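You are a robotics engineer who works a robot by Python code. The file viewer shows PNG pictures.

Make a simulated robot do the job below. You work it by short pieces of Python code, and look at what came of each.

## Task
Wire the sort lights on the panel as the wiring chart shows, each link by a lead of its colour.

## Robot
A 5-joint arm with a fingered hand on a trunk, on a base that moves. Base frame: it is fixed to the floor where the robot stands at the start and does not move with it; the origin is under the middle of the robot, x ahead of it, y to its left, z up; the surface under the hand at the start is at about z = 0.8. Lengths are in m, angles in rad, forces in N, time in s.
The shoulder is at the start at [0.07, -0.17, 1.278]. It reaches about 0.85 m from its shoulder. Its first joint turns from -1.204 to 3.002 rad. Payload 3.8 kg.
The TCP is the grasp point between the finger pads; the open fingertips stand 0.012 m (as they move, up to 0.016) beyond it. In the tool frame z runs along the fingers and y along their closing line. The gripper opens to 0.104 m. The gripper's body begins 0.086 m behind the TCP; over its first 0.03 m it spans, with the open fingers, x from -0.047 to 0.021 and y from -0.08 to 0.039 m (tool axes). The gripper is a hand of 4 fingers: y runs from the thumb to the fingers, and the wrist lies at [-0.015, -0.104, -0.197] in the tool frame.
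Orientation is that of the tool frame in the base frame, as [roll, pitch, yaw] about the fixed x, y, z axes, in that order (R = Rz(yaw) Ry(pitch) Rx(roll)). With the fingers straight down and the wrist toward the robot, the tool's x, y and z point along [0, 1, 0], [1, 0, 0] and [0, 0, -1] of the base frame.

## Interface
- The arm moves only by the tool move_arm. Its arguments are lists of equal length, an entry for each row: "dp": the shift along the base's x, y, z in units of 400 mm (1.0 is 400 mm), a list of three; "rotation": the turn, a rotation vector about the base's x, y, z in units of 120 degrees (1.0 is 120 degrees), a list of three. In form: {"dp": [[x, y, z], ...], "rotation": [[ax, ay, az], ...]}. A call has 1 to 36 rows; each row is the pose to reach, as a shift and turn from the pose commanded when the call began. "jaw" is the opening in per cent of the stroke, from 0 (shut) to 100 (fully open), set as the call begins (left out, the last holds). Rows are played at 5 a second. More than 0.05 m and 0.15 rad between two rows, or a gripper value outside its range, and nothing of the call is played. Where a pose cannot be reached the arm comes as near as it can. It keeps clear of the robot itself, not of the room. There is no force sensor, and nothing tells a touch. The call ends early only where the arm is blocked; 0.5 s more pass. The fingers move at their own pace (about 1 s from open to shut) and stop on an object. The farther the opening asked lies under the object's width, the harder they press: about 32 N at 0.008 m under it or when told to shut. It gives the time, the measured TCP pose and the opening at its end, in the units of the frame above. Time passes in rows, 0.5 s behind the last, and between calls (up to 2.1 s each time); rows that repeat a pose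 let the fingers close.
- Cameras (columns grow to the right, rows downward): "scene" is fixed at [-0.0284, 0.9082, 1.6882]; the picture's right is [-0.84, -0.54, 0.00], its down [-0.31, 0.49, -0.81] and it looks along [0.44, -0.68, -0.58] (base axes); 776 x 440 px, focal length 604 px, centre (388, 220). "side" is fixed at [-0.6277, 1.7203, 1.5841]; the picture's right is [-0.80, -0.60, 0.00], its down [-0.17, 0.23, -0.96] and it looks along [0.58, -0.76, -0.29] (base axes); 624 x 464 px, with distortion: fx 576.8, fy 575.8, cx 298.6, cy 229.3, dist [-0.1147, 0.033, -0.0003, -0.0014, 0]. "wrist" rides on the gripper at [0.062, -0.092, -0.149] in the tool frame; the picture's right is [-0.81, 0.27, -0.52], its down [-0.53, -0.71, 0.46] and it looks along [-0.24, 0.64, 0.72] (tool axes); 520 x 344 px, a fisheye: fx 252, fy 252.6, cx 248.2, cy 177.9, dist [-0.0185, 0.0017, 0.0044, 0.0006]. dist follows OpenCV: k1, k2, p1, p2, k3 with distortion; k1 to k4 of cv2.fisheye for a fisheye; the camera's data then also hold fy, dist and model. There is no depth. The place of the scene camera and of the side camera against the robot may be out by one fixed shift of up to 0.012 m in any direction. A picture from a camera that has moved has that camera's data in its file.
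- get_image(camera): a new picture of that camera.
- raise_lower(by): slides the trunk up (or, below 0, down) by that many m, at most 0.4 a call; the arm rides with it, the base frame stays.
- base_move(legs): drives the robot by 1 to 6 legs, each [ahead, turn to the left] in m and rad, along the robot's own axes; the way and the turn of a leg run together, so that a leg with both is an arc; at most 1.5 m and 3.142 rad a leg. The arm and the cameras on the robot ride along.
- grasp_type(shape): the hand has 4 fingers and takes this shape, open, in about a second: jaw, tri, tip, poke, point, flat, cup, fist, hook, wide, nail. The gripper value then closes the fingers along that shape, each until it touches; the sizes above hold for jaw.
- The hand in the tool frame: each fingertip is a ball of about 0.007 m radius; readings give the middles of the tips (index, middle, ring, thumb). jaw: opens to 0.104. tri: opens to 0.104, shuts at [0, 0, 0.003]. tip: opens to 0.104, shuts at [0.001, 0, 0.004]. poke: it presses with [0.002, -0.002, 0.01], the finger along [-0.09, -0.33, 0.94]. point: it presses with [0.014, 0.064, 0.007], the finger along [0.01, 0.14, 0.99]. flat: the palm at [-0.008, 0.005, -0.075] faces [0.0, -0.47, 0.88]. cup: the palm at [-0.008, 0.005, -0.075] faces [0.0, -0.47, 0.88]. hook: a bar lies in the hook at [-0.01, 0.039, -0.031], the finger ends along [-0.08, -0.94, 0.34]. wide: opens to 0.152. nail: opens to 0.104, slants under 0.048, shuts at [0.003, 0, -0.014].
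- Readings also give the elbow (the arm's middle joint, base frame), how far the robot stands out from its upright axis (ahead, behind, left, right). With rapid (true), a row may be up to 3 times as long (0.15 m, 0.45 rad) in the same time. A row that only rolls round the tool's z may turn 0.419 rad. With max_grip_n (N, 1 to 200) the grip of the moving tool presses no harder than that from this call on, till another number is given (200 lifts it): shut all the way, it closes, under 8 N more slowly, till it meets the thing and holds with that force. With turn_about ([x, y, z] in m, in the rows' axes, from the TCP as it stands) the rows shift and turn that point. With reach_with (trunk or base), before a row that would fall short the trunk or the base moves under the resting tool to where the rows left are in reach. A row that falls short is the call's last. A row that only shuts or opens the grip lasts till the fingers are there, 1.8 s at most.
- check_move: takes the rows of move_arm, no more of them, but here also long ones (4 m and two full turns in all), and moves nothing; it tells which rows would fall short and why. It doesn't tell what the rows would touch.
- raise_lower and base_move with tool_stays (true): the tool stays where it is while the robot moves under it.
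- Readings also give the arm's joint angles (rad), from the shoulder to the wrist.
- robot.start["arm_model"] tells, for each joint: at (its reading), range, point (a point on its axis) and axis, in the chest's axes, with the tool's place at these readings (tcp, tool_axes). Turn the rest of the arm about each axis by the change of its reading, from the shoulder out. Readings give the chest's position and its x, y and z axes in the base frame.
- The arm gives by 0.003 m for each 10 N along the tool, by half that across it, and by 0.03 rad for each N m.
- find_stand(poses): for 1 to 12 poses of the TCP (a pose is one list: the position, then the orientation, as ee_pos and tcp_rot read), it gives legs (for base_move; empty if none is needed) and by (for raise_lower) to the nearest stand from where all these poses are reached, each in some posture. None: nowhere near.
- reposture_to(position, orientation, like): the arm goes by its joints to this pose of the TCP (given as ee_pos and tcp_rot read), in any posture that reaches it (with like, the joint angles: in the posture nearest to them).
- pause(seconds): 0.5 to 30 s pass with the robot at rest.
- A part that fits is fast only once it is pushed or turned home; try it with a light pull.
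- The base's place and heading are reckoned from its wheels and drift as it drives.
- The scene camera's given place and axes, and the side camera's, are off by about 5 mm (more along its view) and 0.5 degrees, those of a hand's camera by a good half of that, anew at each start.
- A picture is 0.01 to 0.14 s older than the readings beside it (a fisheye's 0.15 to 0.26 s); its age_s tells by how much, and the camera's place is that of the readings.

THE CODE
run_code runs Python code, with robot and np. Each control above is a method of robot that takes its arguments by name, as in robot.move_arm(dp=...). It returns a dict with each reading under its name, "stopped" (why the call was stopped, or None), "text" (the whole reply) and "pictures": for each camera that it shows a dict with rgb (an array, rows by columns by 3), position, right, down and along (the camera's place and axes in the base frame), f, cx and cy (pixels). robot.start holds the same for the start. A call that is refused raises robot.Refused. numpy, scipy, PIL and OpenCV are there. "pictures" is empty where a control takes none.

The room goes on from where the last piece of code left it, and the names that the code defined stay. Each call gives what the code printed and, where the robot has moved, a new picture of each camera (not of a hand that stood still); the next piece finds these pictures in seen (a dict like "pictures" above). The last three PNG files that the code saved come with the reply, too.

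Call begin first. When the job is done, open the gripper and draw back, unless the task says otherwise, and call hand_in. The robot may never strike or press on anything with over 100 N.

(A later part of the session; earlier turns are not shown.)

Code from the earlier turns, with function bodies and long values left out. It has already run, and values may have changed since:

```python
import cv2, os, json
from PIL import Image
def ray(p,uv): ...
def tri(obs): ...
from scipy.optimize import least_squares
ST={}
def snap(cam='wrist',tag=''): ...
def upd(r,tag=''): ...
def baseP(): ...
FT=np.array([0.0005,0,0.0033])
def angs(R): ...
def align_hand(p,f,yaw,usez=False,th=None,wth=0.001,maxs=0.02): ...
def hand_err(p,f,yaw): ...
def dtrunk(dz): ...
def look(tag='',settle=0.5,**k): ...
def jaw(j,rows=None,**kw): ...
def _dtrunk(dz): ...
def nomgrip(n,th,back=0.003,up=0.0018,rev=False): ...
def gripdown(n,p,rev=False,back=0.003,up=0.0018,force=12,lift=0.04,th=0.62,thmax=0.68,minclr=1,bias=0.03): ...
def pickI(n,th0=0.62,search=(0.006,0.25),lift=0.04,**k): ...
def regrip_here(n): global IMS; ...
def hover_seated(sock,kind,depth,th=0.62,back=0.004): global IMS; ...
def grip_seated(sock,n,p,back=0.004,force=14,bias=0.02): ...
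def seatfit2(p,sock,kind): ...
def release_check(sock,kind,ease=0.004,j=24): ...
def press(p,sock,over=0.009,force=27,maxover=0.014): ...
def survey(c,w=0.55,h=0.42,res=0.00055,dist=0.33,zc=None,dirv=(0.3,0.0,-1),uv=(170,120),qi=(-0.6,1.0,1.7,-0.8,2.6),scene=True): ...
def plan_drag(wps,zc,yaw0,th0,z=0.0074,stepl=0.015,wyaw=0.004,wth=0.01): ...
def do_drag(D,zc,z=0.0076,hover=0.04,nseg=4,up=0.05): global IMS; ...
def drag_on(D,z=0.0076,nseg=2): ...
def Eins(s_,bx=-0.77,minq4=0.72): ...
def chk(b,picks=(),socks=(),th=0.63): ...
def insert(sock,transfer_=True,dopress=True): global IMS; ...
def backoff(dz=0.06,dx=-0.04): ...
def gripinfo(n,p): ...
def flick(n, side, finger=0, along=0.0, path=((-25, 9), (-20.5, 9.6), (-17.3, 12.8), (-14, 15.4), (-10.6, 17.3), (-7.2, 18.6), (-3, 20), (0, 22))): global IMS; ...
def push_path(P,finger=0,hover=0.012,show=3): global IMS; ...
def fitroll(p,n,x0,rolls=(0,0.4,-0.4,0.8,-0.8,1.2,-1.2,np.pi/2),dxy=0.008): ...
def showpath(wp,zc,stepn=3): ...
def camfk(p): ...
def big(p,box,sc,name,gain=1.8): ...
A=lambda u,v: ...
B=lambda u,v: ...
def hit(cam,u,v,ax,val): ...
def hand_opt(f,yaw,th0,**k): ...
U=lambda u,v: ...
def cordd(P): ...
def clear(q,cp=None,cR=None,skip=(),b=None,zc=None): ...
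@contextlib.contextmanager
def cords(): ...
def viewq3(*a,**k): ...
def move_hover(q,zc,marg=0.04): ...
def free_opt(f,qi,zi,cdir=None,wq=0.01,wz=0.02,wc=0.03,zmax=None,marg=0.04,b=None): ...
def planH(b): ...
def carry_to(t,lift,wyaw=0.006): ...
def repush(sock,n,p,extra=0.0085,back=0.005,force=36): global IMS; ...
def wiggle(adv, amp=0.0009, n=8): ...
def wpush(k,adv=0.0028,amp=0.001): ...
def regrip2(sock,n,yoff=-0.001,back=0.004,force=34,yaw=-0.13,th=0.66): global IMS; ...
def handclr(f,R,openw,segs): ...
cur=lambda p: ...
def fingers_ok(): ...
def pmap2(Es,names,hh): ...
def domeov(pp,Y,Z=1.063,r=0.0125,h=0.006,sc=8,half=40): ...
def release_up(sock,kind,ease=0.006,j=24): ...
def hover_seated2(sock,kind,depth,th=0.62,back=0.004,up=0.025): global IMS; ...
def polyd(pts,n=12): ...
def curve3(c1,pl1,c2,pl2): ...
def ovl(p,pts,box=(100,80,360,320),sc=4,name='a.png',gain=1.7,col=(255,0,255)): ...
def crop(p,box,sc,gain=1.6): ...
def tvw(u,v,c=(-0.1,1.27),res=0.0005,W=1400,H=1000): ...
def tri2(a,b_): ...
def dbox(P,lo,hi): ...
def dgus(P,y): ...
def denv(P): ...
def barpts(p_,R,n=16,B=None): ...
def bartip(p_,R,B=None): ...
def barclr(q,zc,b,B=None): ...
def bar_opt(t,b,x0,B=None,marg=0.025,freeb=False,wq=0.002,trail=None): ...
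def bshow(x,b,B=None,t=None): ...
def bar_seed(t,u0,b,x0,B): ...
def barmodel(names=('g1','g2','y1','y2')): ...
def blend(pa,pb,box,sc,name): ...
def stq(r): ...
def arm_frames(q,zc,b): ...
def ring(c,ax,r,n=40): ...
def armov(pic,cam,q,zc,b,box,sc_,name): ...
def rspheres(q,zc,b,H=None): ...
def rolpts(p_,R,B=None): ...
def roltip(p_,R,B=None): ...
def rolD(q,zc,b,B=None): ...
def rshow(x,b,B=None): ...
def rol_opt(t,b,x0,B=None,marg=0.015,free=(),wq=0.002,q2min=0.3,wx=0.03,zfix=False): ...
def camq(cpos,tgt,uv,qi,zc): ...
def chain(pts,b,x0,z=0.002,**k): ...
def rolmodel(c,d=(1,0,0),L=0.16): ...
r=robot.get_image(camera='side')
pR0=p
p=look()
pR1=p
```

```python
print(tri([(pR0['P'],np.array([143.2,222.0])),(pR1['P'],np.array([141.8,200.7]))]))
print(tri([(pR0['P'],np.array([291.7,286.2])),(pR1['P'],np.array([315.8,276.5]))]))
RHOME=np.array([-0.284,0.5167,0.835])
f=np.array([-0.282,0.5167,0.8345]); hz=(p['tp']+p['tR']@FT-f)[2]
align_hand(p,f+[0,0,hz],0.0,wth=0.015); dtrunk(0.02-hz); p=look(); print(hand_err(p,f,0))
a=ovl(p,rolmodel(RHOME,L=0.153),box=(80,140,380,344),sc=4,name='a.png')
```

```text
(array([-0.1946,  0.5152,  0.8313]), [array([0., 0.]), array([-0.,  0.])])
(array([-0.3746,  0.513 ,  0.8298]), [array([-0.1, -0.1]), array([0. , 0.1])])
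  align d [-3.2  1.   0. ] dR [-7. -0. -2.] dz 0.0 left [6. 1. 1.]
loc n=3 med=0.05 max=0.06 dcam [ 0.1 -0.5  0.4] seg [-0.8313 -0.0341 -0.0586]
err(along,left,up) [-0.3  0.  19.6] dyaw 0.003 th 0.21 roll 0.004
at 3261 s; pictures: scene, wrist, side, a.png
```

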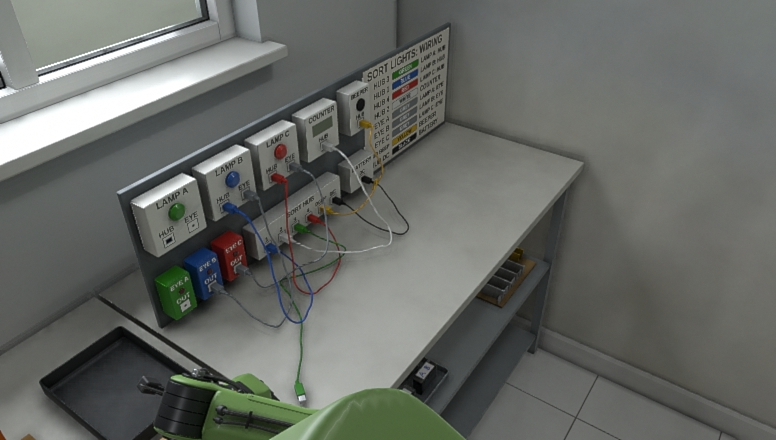

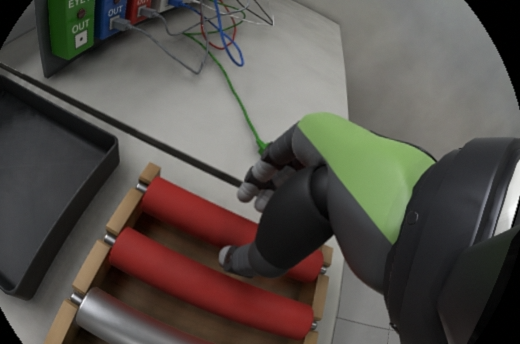

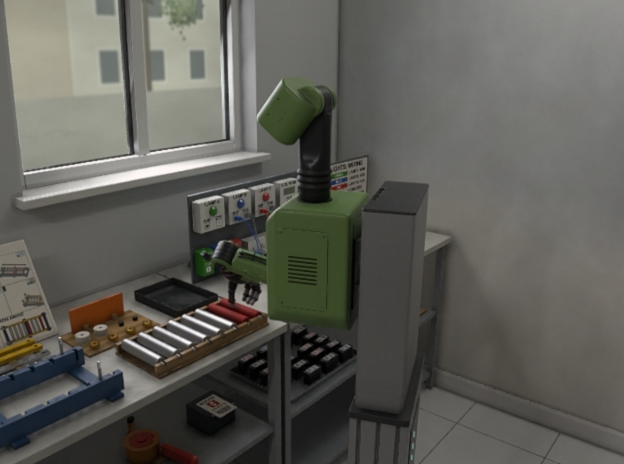

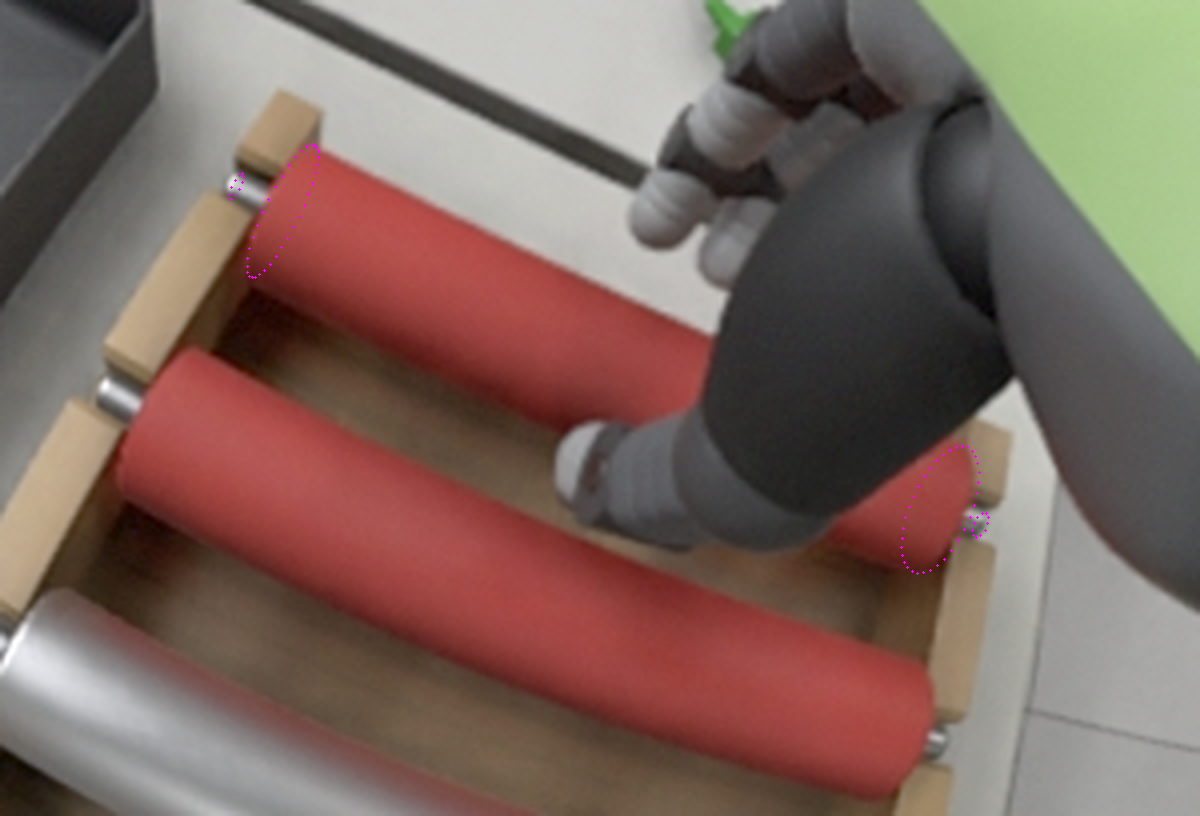

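```python
pR2=p
from skimage import measure as _skm
```

```text
Traceback (most recent call last):
  File "code374", line 2, in <module>
    from skimage import measure as _skm
ModuleNotFoundError: No module named 'skimage'
at 3261 s; pictures: none, as the robot has not moved
```

```python
def rededge(p,thr=None):
    im=p['rgb'].astype(float); rd=(im[...,0]-0.5*(im[...,1]+im[...,2]))/(im[...,0]+15)
    big_=cv2.resize(rd,None,fx=4,fy=4,interpolation=cv2.INTER_CUBIC); m=(big_>(thr or 0.36)).astype(np.uint8)
    cs,_=cv2.findContours(m,cv2.RETR_EXTERNAL,cv2.CHAIN_APPROX_NONE); cs=[c for c in cs if cv2.contourArea(c)>16*40]
    U_=np.vstack([c[::6,0] for c in cs]); U_=(U_+0.5)/4-0.5
    return U_[(U_[:,0]>2)&(U_[:,0]<517)&(U_[:,1]>2)&(U_[:,1]<341)]
def cylsd(X,c,a,L,r):
    v=X-c; s=v@a; rr=np.linalg.norm(v-s[...,None]*a,axis=-1); d1=rr-r; d2=np.abs(s)-L/2
    return np.minimum(np.maximum(d1,d2),0)+np.hypot(np.maximum(d1,0),np.maximum(d2,0))
def raysd(o,Dv,c,a,L,r):
    lo=np.zeros(len(Dv)); hi=np.full(len(Dv),1.5)
    for i in range(34):
        m1=lo+(hi-lo)*0.382; m2=lo+(hi-lo)*0.618; f1=cylsd(o+m1[:,None]*Dv,c,a,L,r); f2=cylsd(o+m2[:,None]*Dv,c,a,L,r)
        hi=np.where(f1<f2,m2,hi); lo=np.where(f1<f2,lo,m1)
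    t=(lo+hi)/2; return cylsd(o+t[:,None]*Dv,c,a,L,r),t
def rolfit(pics,c0,a0,L=0.153,r=0.015,freeLR=False,gate=(0.006,0.003,0.0015),key='P',verbose=True,prior=0.002):
    c0=np.array(c0,float);a0=np.array(a0,float);a0/=np.linalg.norm(a0); e1=np.cross(a0,[0.3,0.5,0.8]);e1/=np.linalg.norm(e1);e2=np.cross(a0,e1)
    R_=[]
    for p in pics:
        U_=rededge(p); R_.append((np.array(p[key]['position']),np.array([ray(p[key],u)[1] for u in U_]),U_))
    def un(x):
        a=a0+x[3]*e1+x[4]*e2; return c0+x[:3],a/np.linalg.norm(a),L+(x[5] if freeLR else 0),r+(x[6] if freeLR else 0)
    x=np.zeros(7)
    for g in gate:
        M=[np.abs(raysd(o,Dv,*un(x))[0])<g for o,Dv,_ in R_]
        F=lambda x:np.r_[np.concatenate([raysd(o,Dv[m],*un(x))[0] for (o,Dv,_),m in zip(R_,M)]),prior*x[:3]*10,prior*x[3:5],prior*x[5:]]
        o_=least_squares(F,x,loss='cauchy',f_scale=g/5,x_scale=[1,1,1,10,10,1,1],diff_step=None,max_nfev=40,jac=lambda x:np.stack([(F(x+h_)-F(x-h_))/(2*h_.sum()) for h_ in np.diag([1e-4]*3+[1e-3]*2+[1e-4]*2)],1)); x=o_.x
    c,a,L_,r_=un(x)
    if verbose: print('roller c',c.round(4),'a',a.round(3),'L %.4f r %.4f'%(L_,r_),'n',[int(m.sum()) for m in M],'med %.2f mm'%(np.median(np.abs(o_.fun[:-7]))*1000))
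    return dict(c=c,a=a,L=L_,r=r_,U=[u[m] for (_,_,u),m in zip(R_,M)])
o=rolfit([pR0,pR1,pR2],RHOME,[1,0,0],freeLR=True)
o2=rolfit([pR0,pR1,pR2],RHOME+[0,0.051,0],[1,0,0],freeLR=True)
o3=rolfit([pR0,pR1,pR2],[-0.284,0.5145,0.831],[1,0,0],L=0.156,freeLR=True)
```

```text
roller c [-0.2838  0.5155  0.8293] a [1.    0.014 0.022] L 0.1589 r 0.0168 n [82, 159, 157] med 0.22 mm
roller c [-0.2847  0.5655  0.8255] a [ 1.    -0.002  0.002] L 0.1609 r 0.0172 n [118, 245, 265] med 0.23 mm
roller c [-0.2838  0.5154  0.8293] a [1.    0.015 0.022] L 0.1590 r 0.0168 n [82, 160, 157] med 0.22 mm
at 3261 s; pictures: none, as the robot has not moved
```

```python
f=np.array([-0.282,0.5142,0.830]); hz=(p['tp']+p['tR']@FT-f)[2]
align_hand(p,f+[0,0,hz],0.0,wth=0.015); p=look(); print(hand_err(p,f,0)); pR3=p
hz=(p['tp']+p['tR']@FT-f)[2]
dtrunk(-hz/2); dtrunk(-hz/2); p=look(); print(hand_err(p,f,0)); pR4=p
a=crop(p,(80,140,380,344),3)
jaw(0,rows=8,max_grip_n=12); print(ST['r']['grip_width'],ST['r']['fingertips']); p=look(); pR5=p
b=crop(p,(80,140,380,344),3)
Image.fromarray(np.hstack([a,b])).save('a.png')
o=rolfit([pR0,pR1,pR2,pR3,pR4],[-0.284,0.5155,0.829],[1,0,0],L=0.16,r=0.0165,freeLR=True)
o=rolfit([pR0,pR1,pR2,pR3,pR4],[-0.284,0.5655,0.829],[1,0,0],L=0.16,r=0.0165,freeLR=True)
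```

```text
align d [ 0.3 -2.5  0. ] dR [-4. -0. -3.] dz 0.0 left [0. 0. 0.]
loc n=3 med=0.04 max=0.06 dcam [ 0.1 -0.2  0.6] seg [-0.8313 -0.0341 -0.0587]
err(along,left,up) [ 0.3 -0.1 24.1] dyaw 0.002 th 0.21 roll 0.000
localize: too few 1
err(along,left,up) [ 0.1 -0.2  0.1] dyaw 0.002 th 0.21 roll 0.000
0.0273 [[0.0052, 0.0198, 0.0043], [-0.0104, 0.0199, 0.0042], [-0.0279, 0.0194, -0.0001], [0.0002, -0.0216, 0.0025]]
localize: too few 1
roller c [-0.2831  0.5162  0.8309] a [1.    0.005 0.002] L 0.1567 r 0.0167 n [82, 159, 157, 165, 174] med 0.24 mm
roller c [-0.2851  0.5647  0.8216] a [ 1.    -0.002  0.001] L 0.1642 r 0.0175 n [118, 245, 264, 255, 270] med 0.26 mm
at 3267 s; pictures: scene, wrist, side, a.png
```

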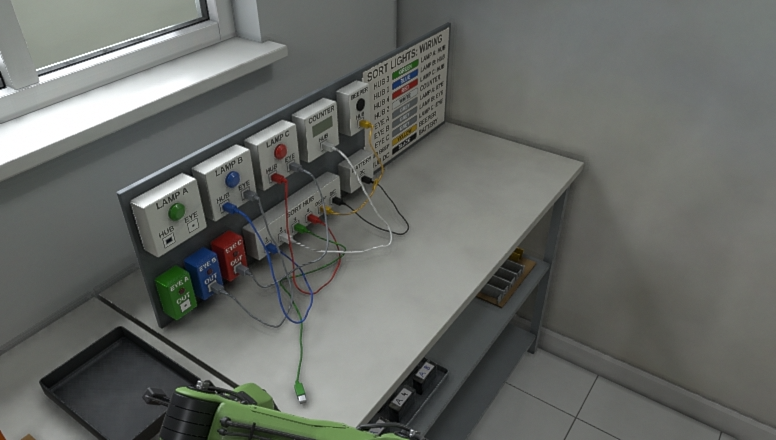

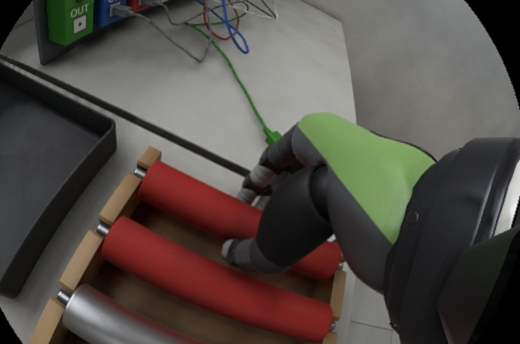

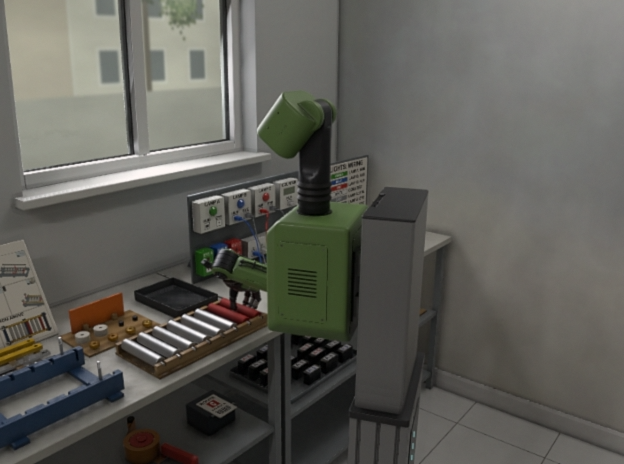

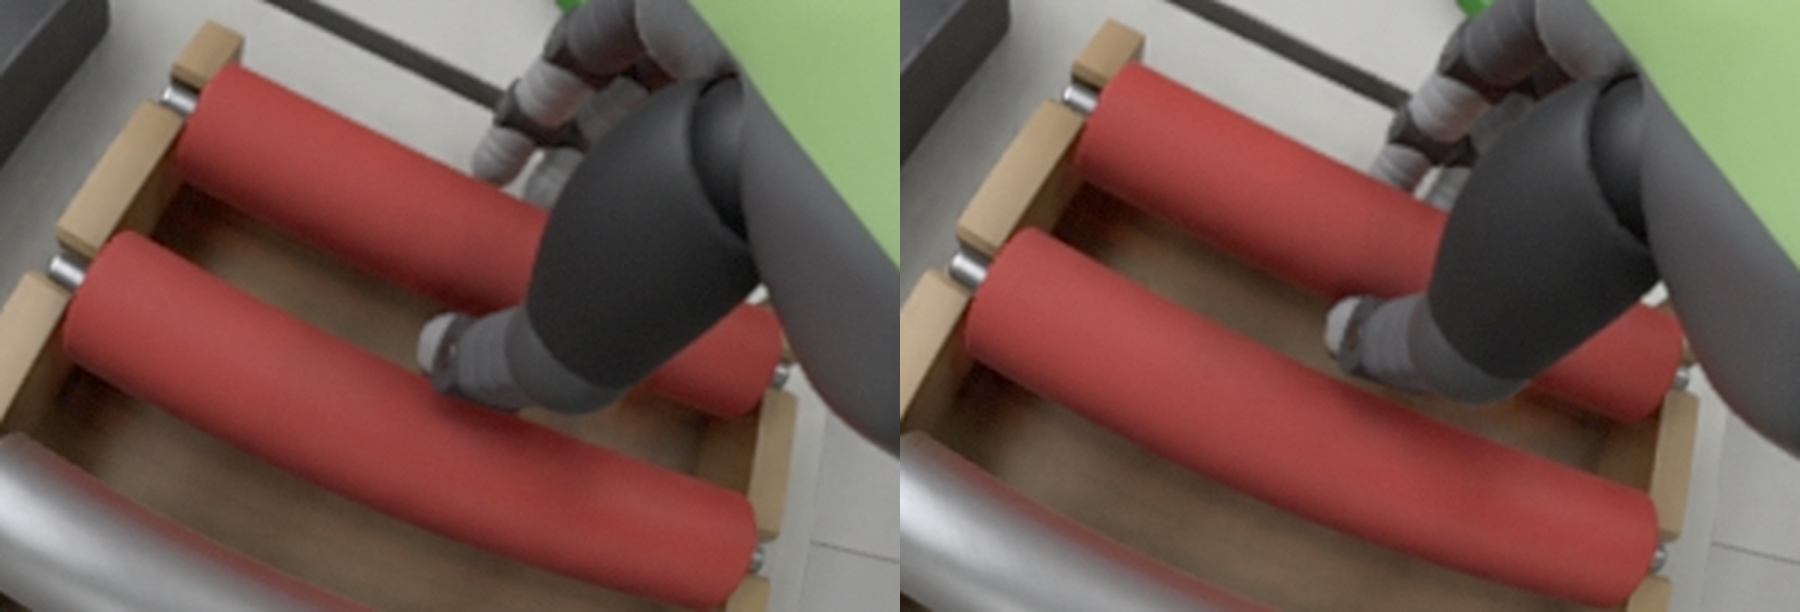

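```python
RH=dict(q=ST['q'].copy(),zc=ST['cp'][2],b=baseP(),tp=p['tp'].copy(),tR=p['tR'].copy(),pics=[pR3,pR4,pR5])
ims=[crop(p,(80,140,380,344),3)]
for dz in (0.004,0.008,0.028):
    dtrunk(dz); p=look(); ims.append(crop(p,(80,140,380,344),3)); print(ST['r']['grip_width'],ST['r']['fingertips'])
pR6=p
Image.fromarray(np.vstack([np.hstack(ims[:2]),np.hstack(ims[2:])])).save('a.png')
```

```text
localize: too few 2
0.0268 [[0.0052, 0.0198, 0.0043], [-0.0108, 0.0202, 0.003], [-0.0279, 0.0194, -0.0001], [0.0002, -0.0216, 0.0025]]
localize: too few 2
0.0274 [[0.0052, 0.0198, 0.0043], [-0.0108, 0.0202, 0.003], [-0.0279, 0.0194, -0.0001], [0.0002, -0.0216, 0.0025]]
loc n=5 med=0.04 max=0.06 dcam [-0.  -0.6  0.1] seg [-0.8313 -0.0342 -0.0587]
0.0256 [[0.0055, 0.0187, 0.0038], [-0.0109, 0.02, 0.0035], [-0.0269, 0.0201, 0.001], [-0.0001, -0.0207, 0.0028]]
at 3272 s; pictures: scene, wrist, side, a.png
```

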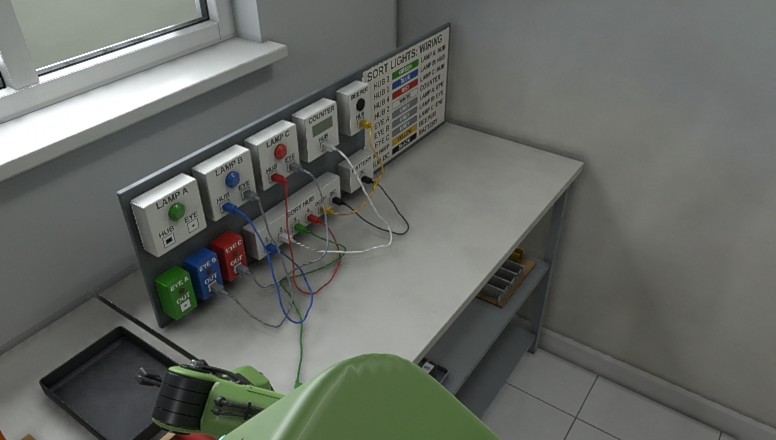

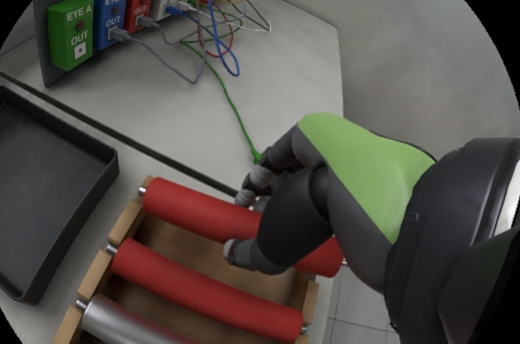

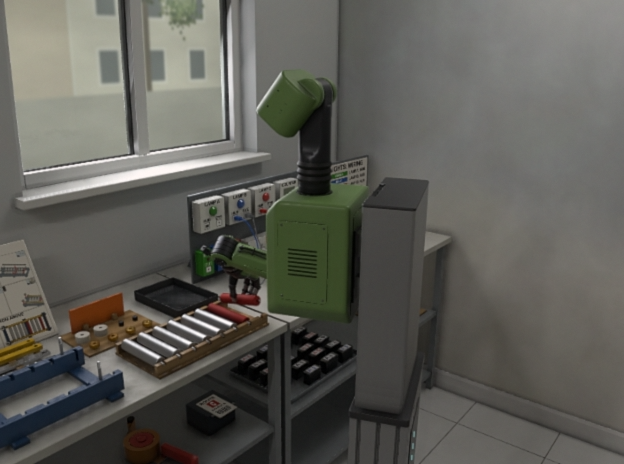

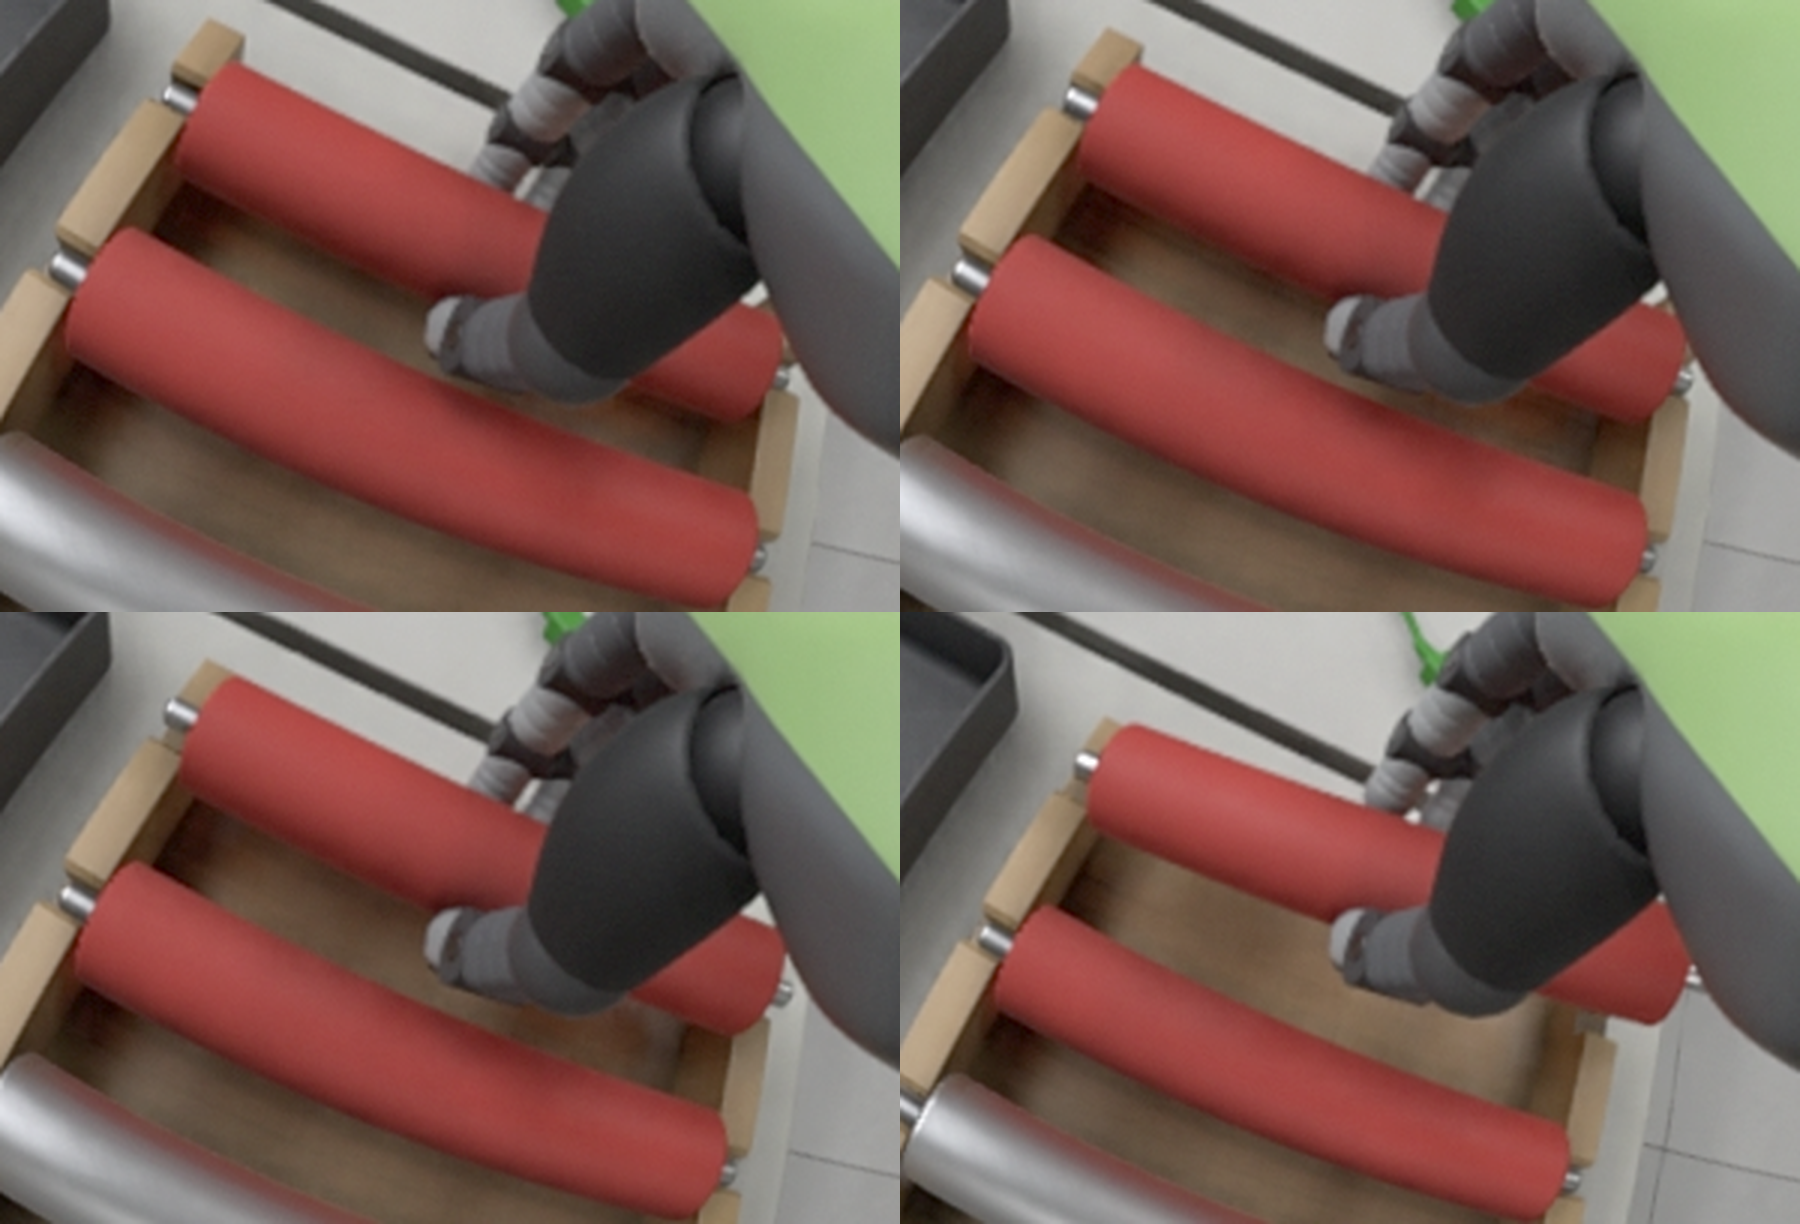

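```python
def rolfit1(p,c0,a0,**k): return rolfit([p],c0,a0,L=0.1545,r=0.0162,**k)
o0=rolfit1(pR5,RHOME,[1,0,0]); print('in tool',pR5['tR'].T@(o0['c']-pR5['tp']),pR5['tR'].T@o0['a'])
o=rolfit1(p,RHOME+[0,0,0.036],[1,0,-0.25],gate=(0.008,0.005,0.003,0.0015)); print('in tool',p['tR'].T@(o['c']-p['tp']),p['tR'].T@o['a'])
print('far tip',o['c']+0.089*o['a'],'near tip',o['c']-0.089*o['a'])
ovl(p,rolmodel(o['c'],o['a'],L=0.153),box=(80,140,380,344),sc=5,name='a.png')
s=snap('side'); Image.fromarray(crop(s,(170,230,310,350),8)).save('b.png')
p=look(); print(ST['r']['grip_width'],ST['r']['fingertips'])
o=rolfit1(p,o['c'],o['a'])
```

```text
roller c [-0.285   0.5201  0.8376] a [0.991 0.076 0.113] L 0.1545 r 0.0162 n [170] med 0.20 mm
in tool [-0.001  -0.0061 -0.0047] [ 0.9927 -0.0735  0.0945]
roller c [-0.2839  0.5159  0.8653] a [ 0.975 -0.017 -0.223] L 0.1545 r 0.0162 n [191] med 0.21 mm
in tool [-0.0025 -0.0016  0.0074] [0.9073 0.0192 0.4199]
far tip [-0.1972  0.5143  0.8454] near tip [-0.3707  0.5174  0.8851]
loc n=5 med=0.04 max=0.06 dcam [ 0.1 -0.6  0.1] seg [-0.8313 -0.0342 -0.0587]
0.0255 [[0.0055, 0.0187, 0.0038], [-0.0109, 0.02, 0.0035], [-0.0261, 0.0196, 0.0], [-0.0001, -0.0207, 0.0028]]
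roller c [-0.284   0.5154  0.865 ] a [ 0.975 -0.029 -0.221] L 0.1545 r 0.0162 n [194] med 0.21 mm
at 3272 s; pictures: scene, wrist, side, a.png, b.png
```

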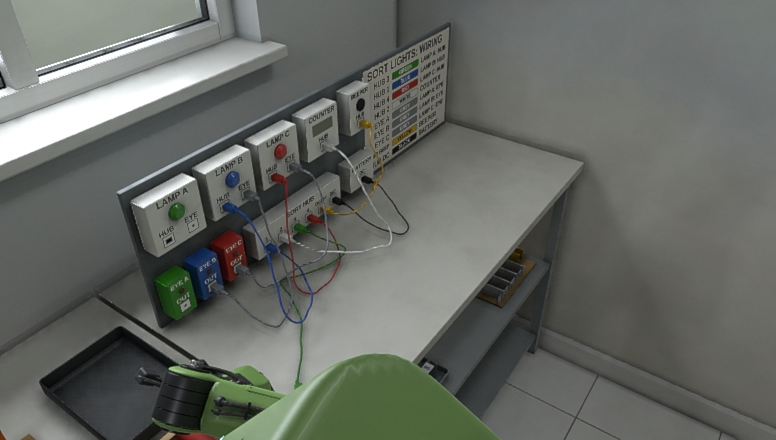

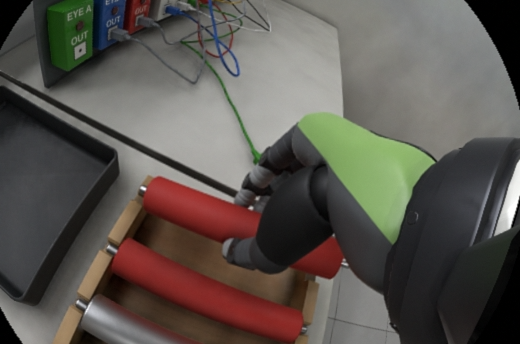

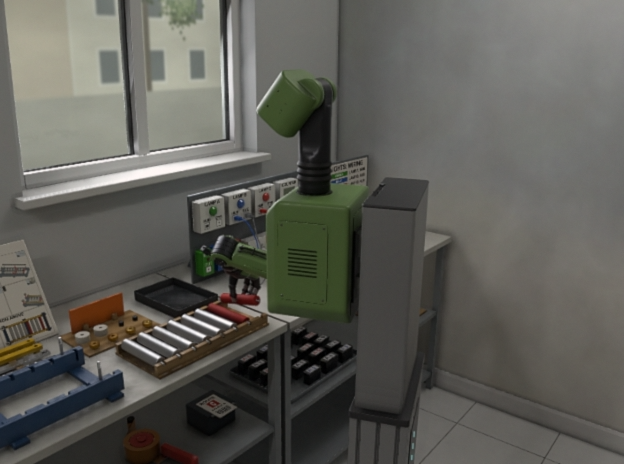

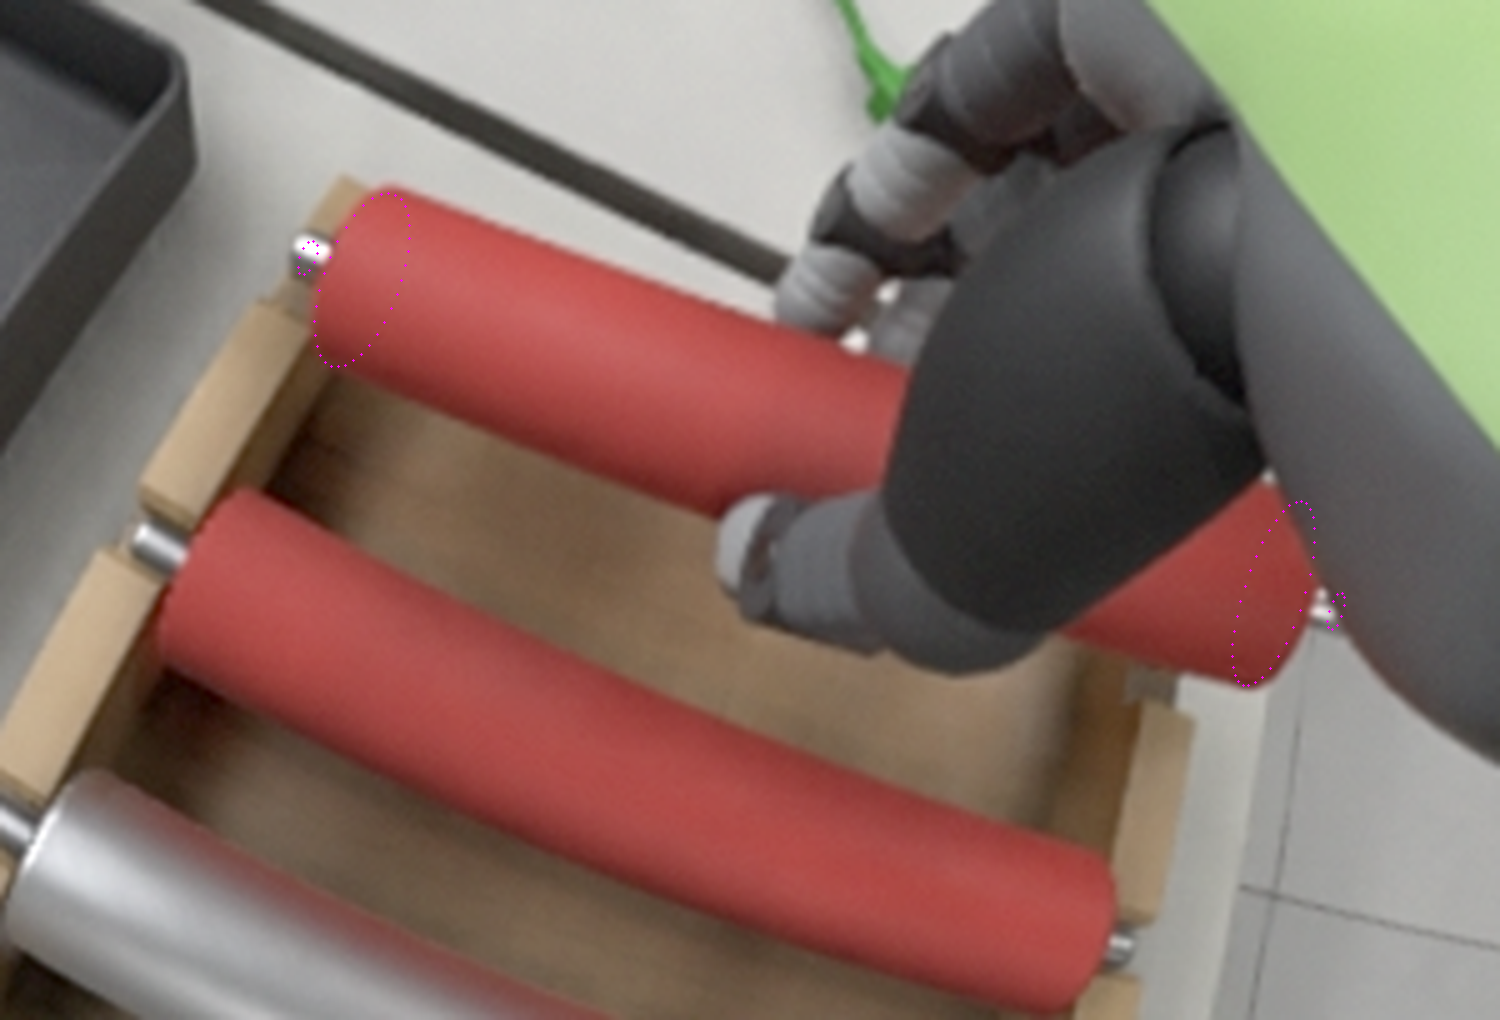

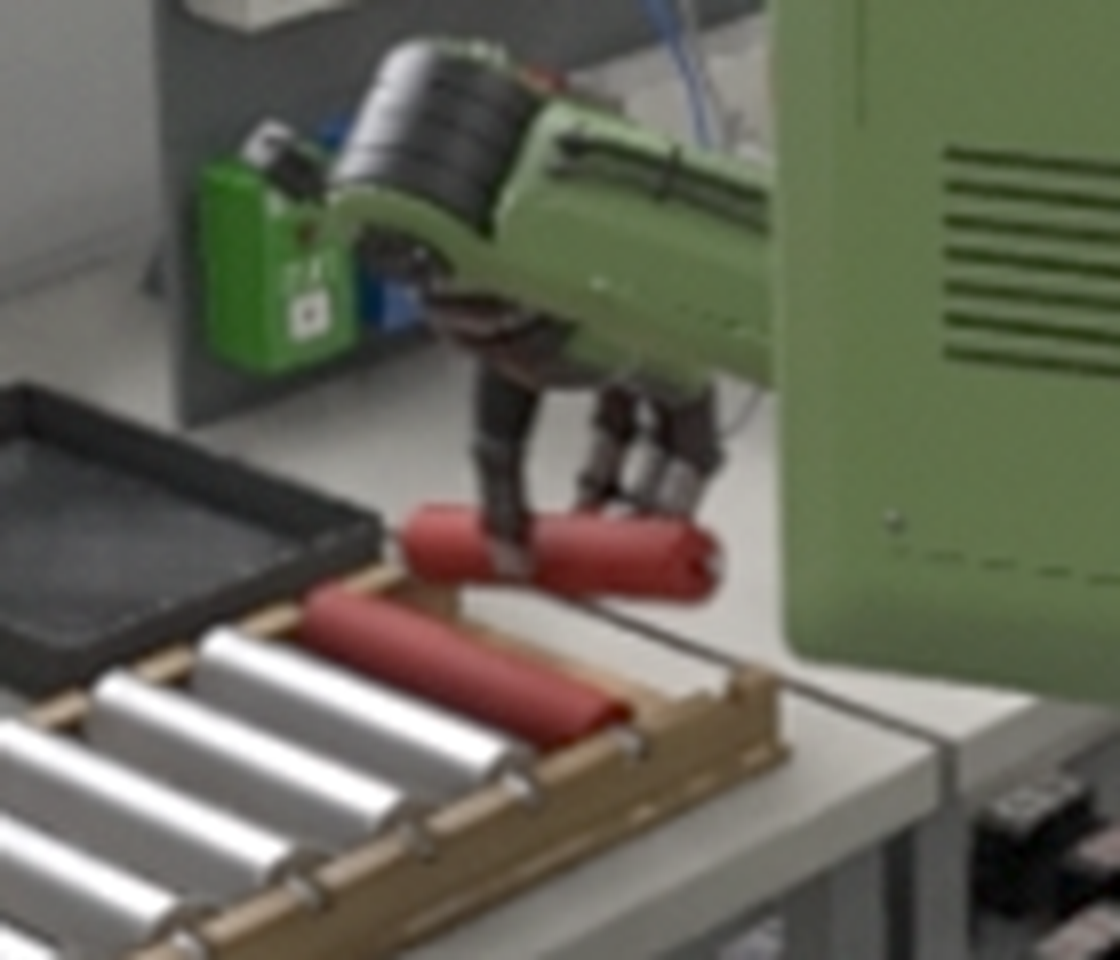

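```python
upd(robot.pause(seconds=3),'pause'); p=look(); print(ST['r']['grip_width'],ST['r']['fingertips']); o=rolfit1(p,o['c'],o['a'])
ims=[crop(p,(80,140,380,344),3)]
for dz in (-0.008,-0.008,-0.008):
    dtrunk(dz); p=look(verbose=False); ims.append(crop(p,(80,140,380,344),3)); print(ST['r']['grip_width'],ST['r']['fingertips']); o=rolfit1(p,o['c']+[0,0,dz],o['a'])
Image.fromarray(np.vstack([np.hstack(ims[:2]),np.hstack(ims[2:])])).save('a.png')
```

```text
loc n=5 med=0.04 max=0.06 dcam [ 0.4 -0.5  0.2] seg [-0.8311 -0.0345 -0.0586]
0.0255 [[0.0055, 0.0187, 0.0038], [-0.0109, 0.02, 0.0035], [-0.0261, 0.0196, 0.0], [-0.0001, -0.0207, 0.0028]]
roller c [-0.2837  0.5155  0.8652] a [ 0.973 -0.033 -0.227] L 0.1545 r 0.0162 n [192] med 0.21 mm
0.0256 [[0.0055, 0.0187, 0.0038], [-0.0109, 0.02, 0.0035], [-0.0266, 0.0199, 0.0011], [-0.0001, -0.0207, 0.0028]]
roller c [-0.2892  0.5207  0.865 ] a [0.986 0.146 0.078] L 0.1545 r 0.0162 n [183] med 0.30 mm
0.0255 [[0.0055, 0.0187, 0.0038], [-0.0109, 0.02, 0.0035], [-0.0279, 0.0201, 0.0003], [-0.0001, -0.0207, 0.0028]]
roller c [-0.291   0.5267  0.8679] a [0.935 0.261 0.239] L 0.1545 r 0.0162 n [210] med 0.35 mm
localize: too few 2
0.0256 [[0.0055, 0.0187, 0.0038], [-0.0109, 0.02, 0.0035], [-0.0279, 0.0201, 0.0003], [-0.0017, -0.021, 0.003]]
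roller c [-0.2894  0.5266  0.859 ] a [0.943 0.224 0.248] L 0.1545 r 0.0162 n [189] med 0.30 mm
at 3279 s; pictures: scene, wrist, side, a.png
```

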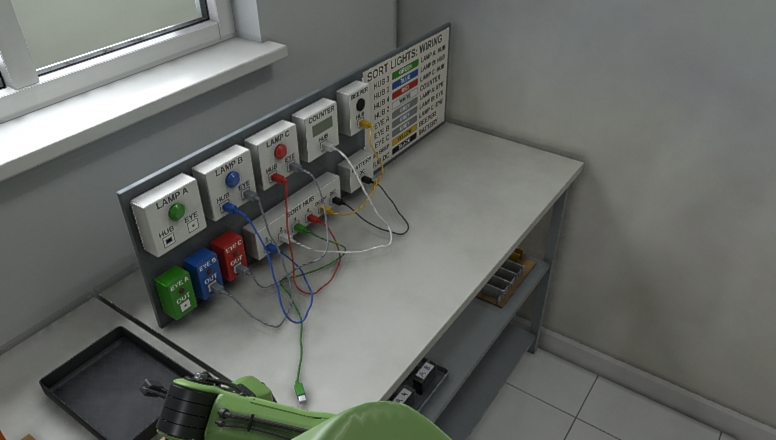

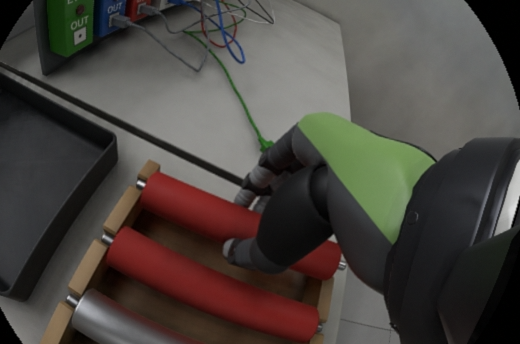

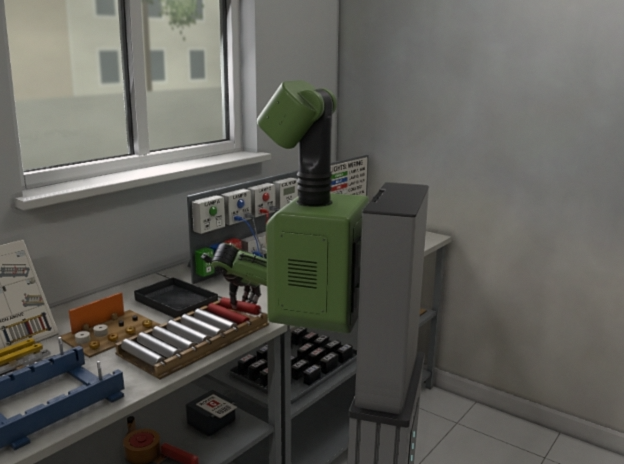

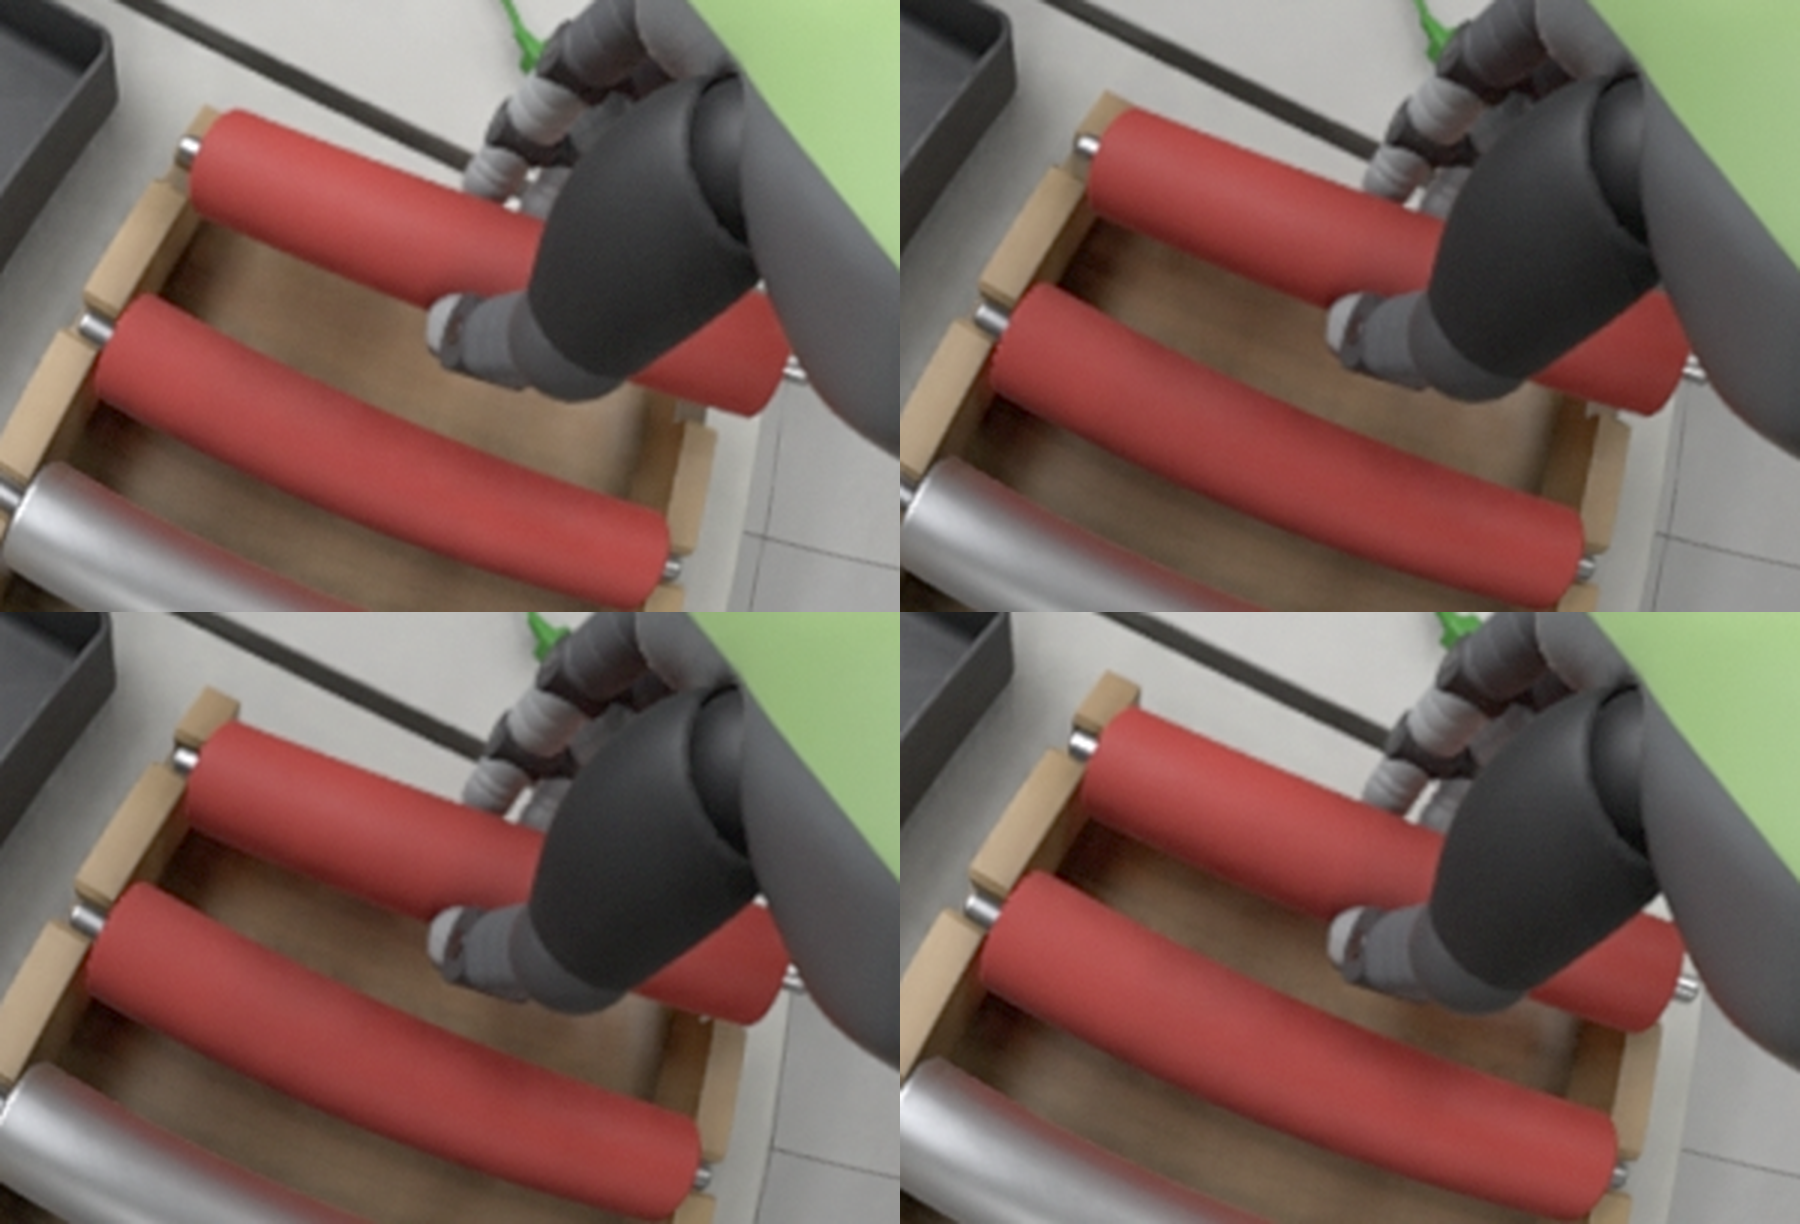

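```python
ims=[]
for dz in (-0.005,-0.004,-0.003):
    dtrunk(dz); p=look(verbose=False); ims.append(crop(p,(80,140,380,344),3)); print(ST['r']['grip_width'],ST['r']['fingertips'],p['tp'])
ims.append(crop(pR5,(80,140,380,344),3))
Image.fromarray(np.vstack([np.hstack(ims[:2]),np.hstack(ims[2:])])).save('a.png')
```

```text
localize: too few 2
0.0261 [[0.0055, 0.0187, 0.0038], [-0.0109, 0.02, 0.0035], [-0.0279, 0.0201, 0.0003], [0.0003, -0.021, 0.0027]] [-0.2827  0.514   0.8446]
localize: too few 2
0.0261 [[0.0055, 0.0187, 0.0038], [-0.0109, 0.02, 0.0035], [-0.0279, 0.0201, 0.0003], [0.0003, -0.021, 0.0027]] [-0.2829  0.514   0.8407]
localize: too few 2
0.0267 [[0.0068, 0.0207, 0.0038], [-0.011, 0.0207, 0.0038], [-0.0279, 0.0201, 0.0003], [-0.0002, -0.0209, 0.0019]] [-0.283   0.5141  0.8379]
at 3283 s; pictures: scene, wrist, side, a.png
```

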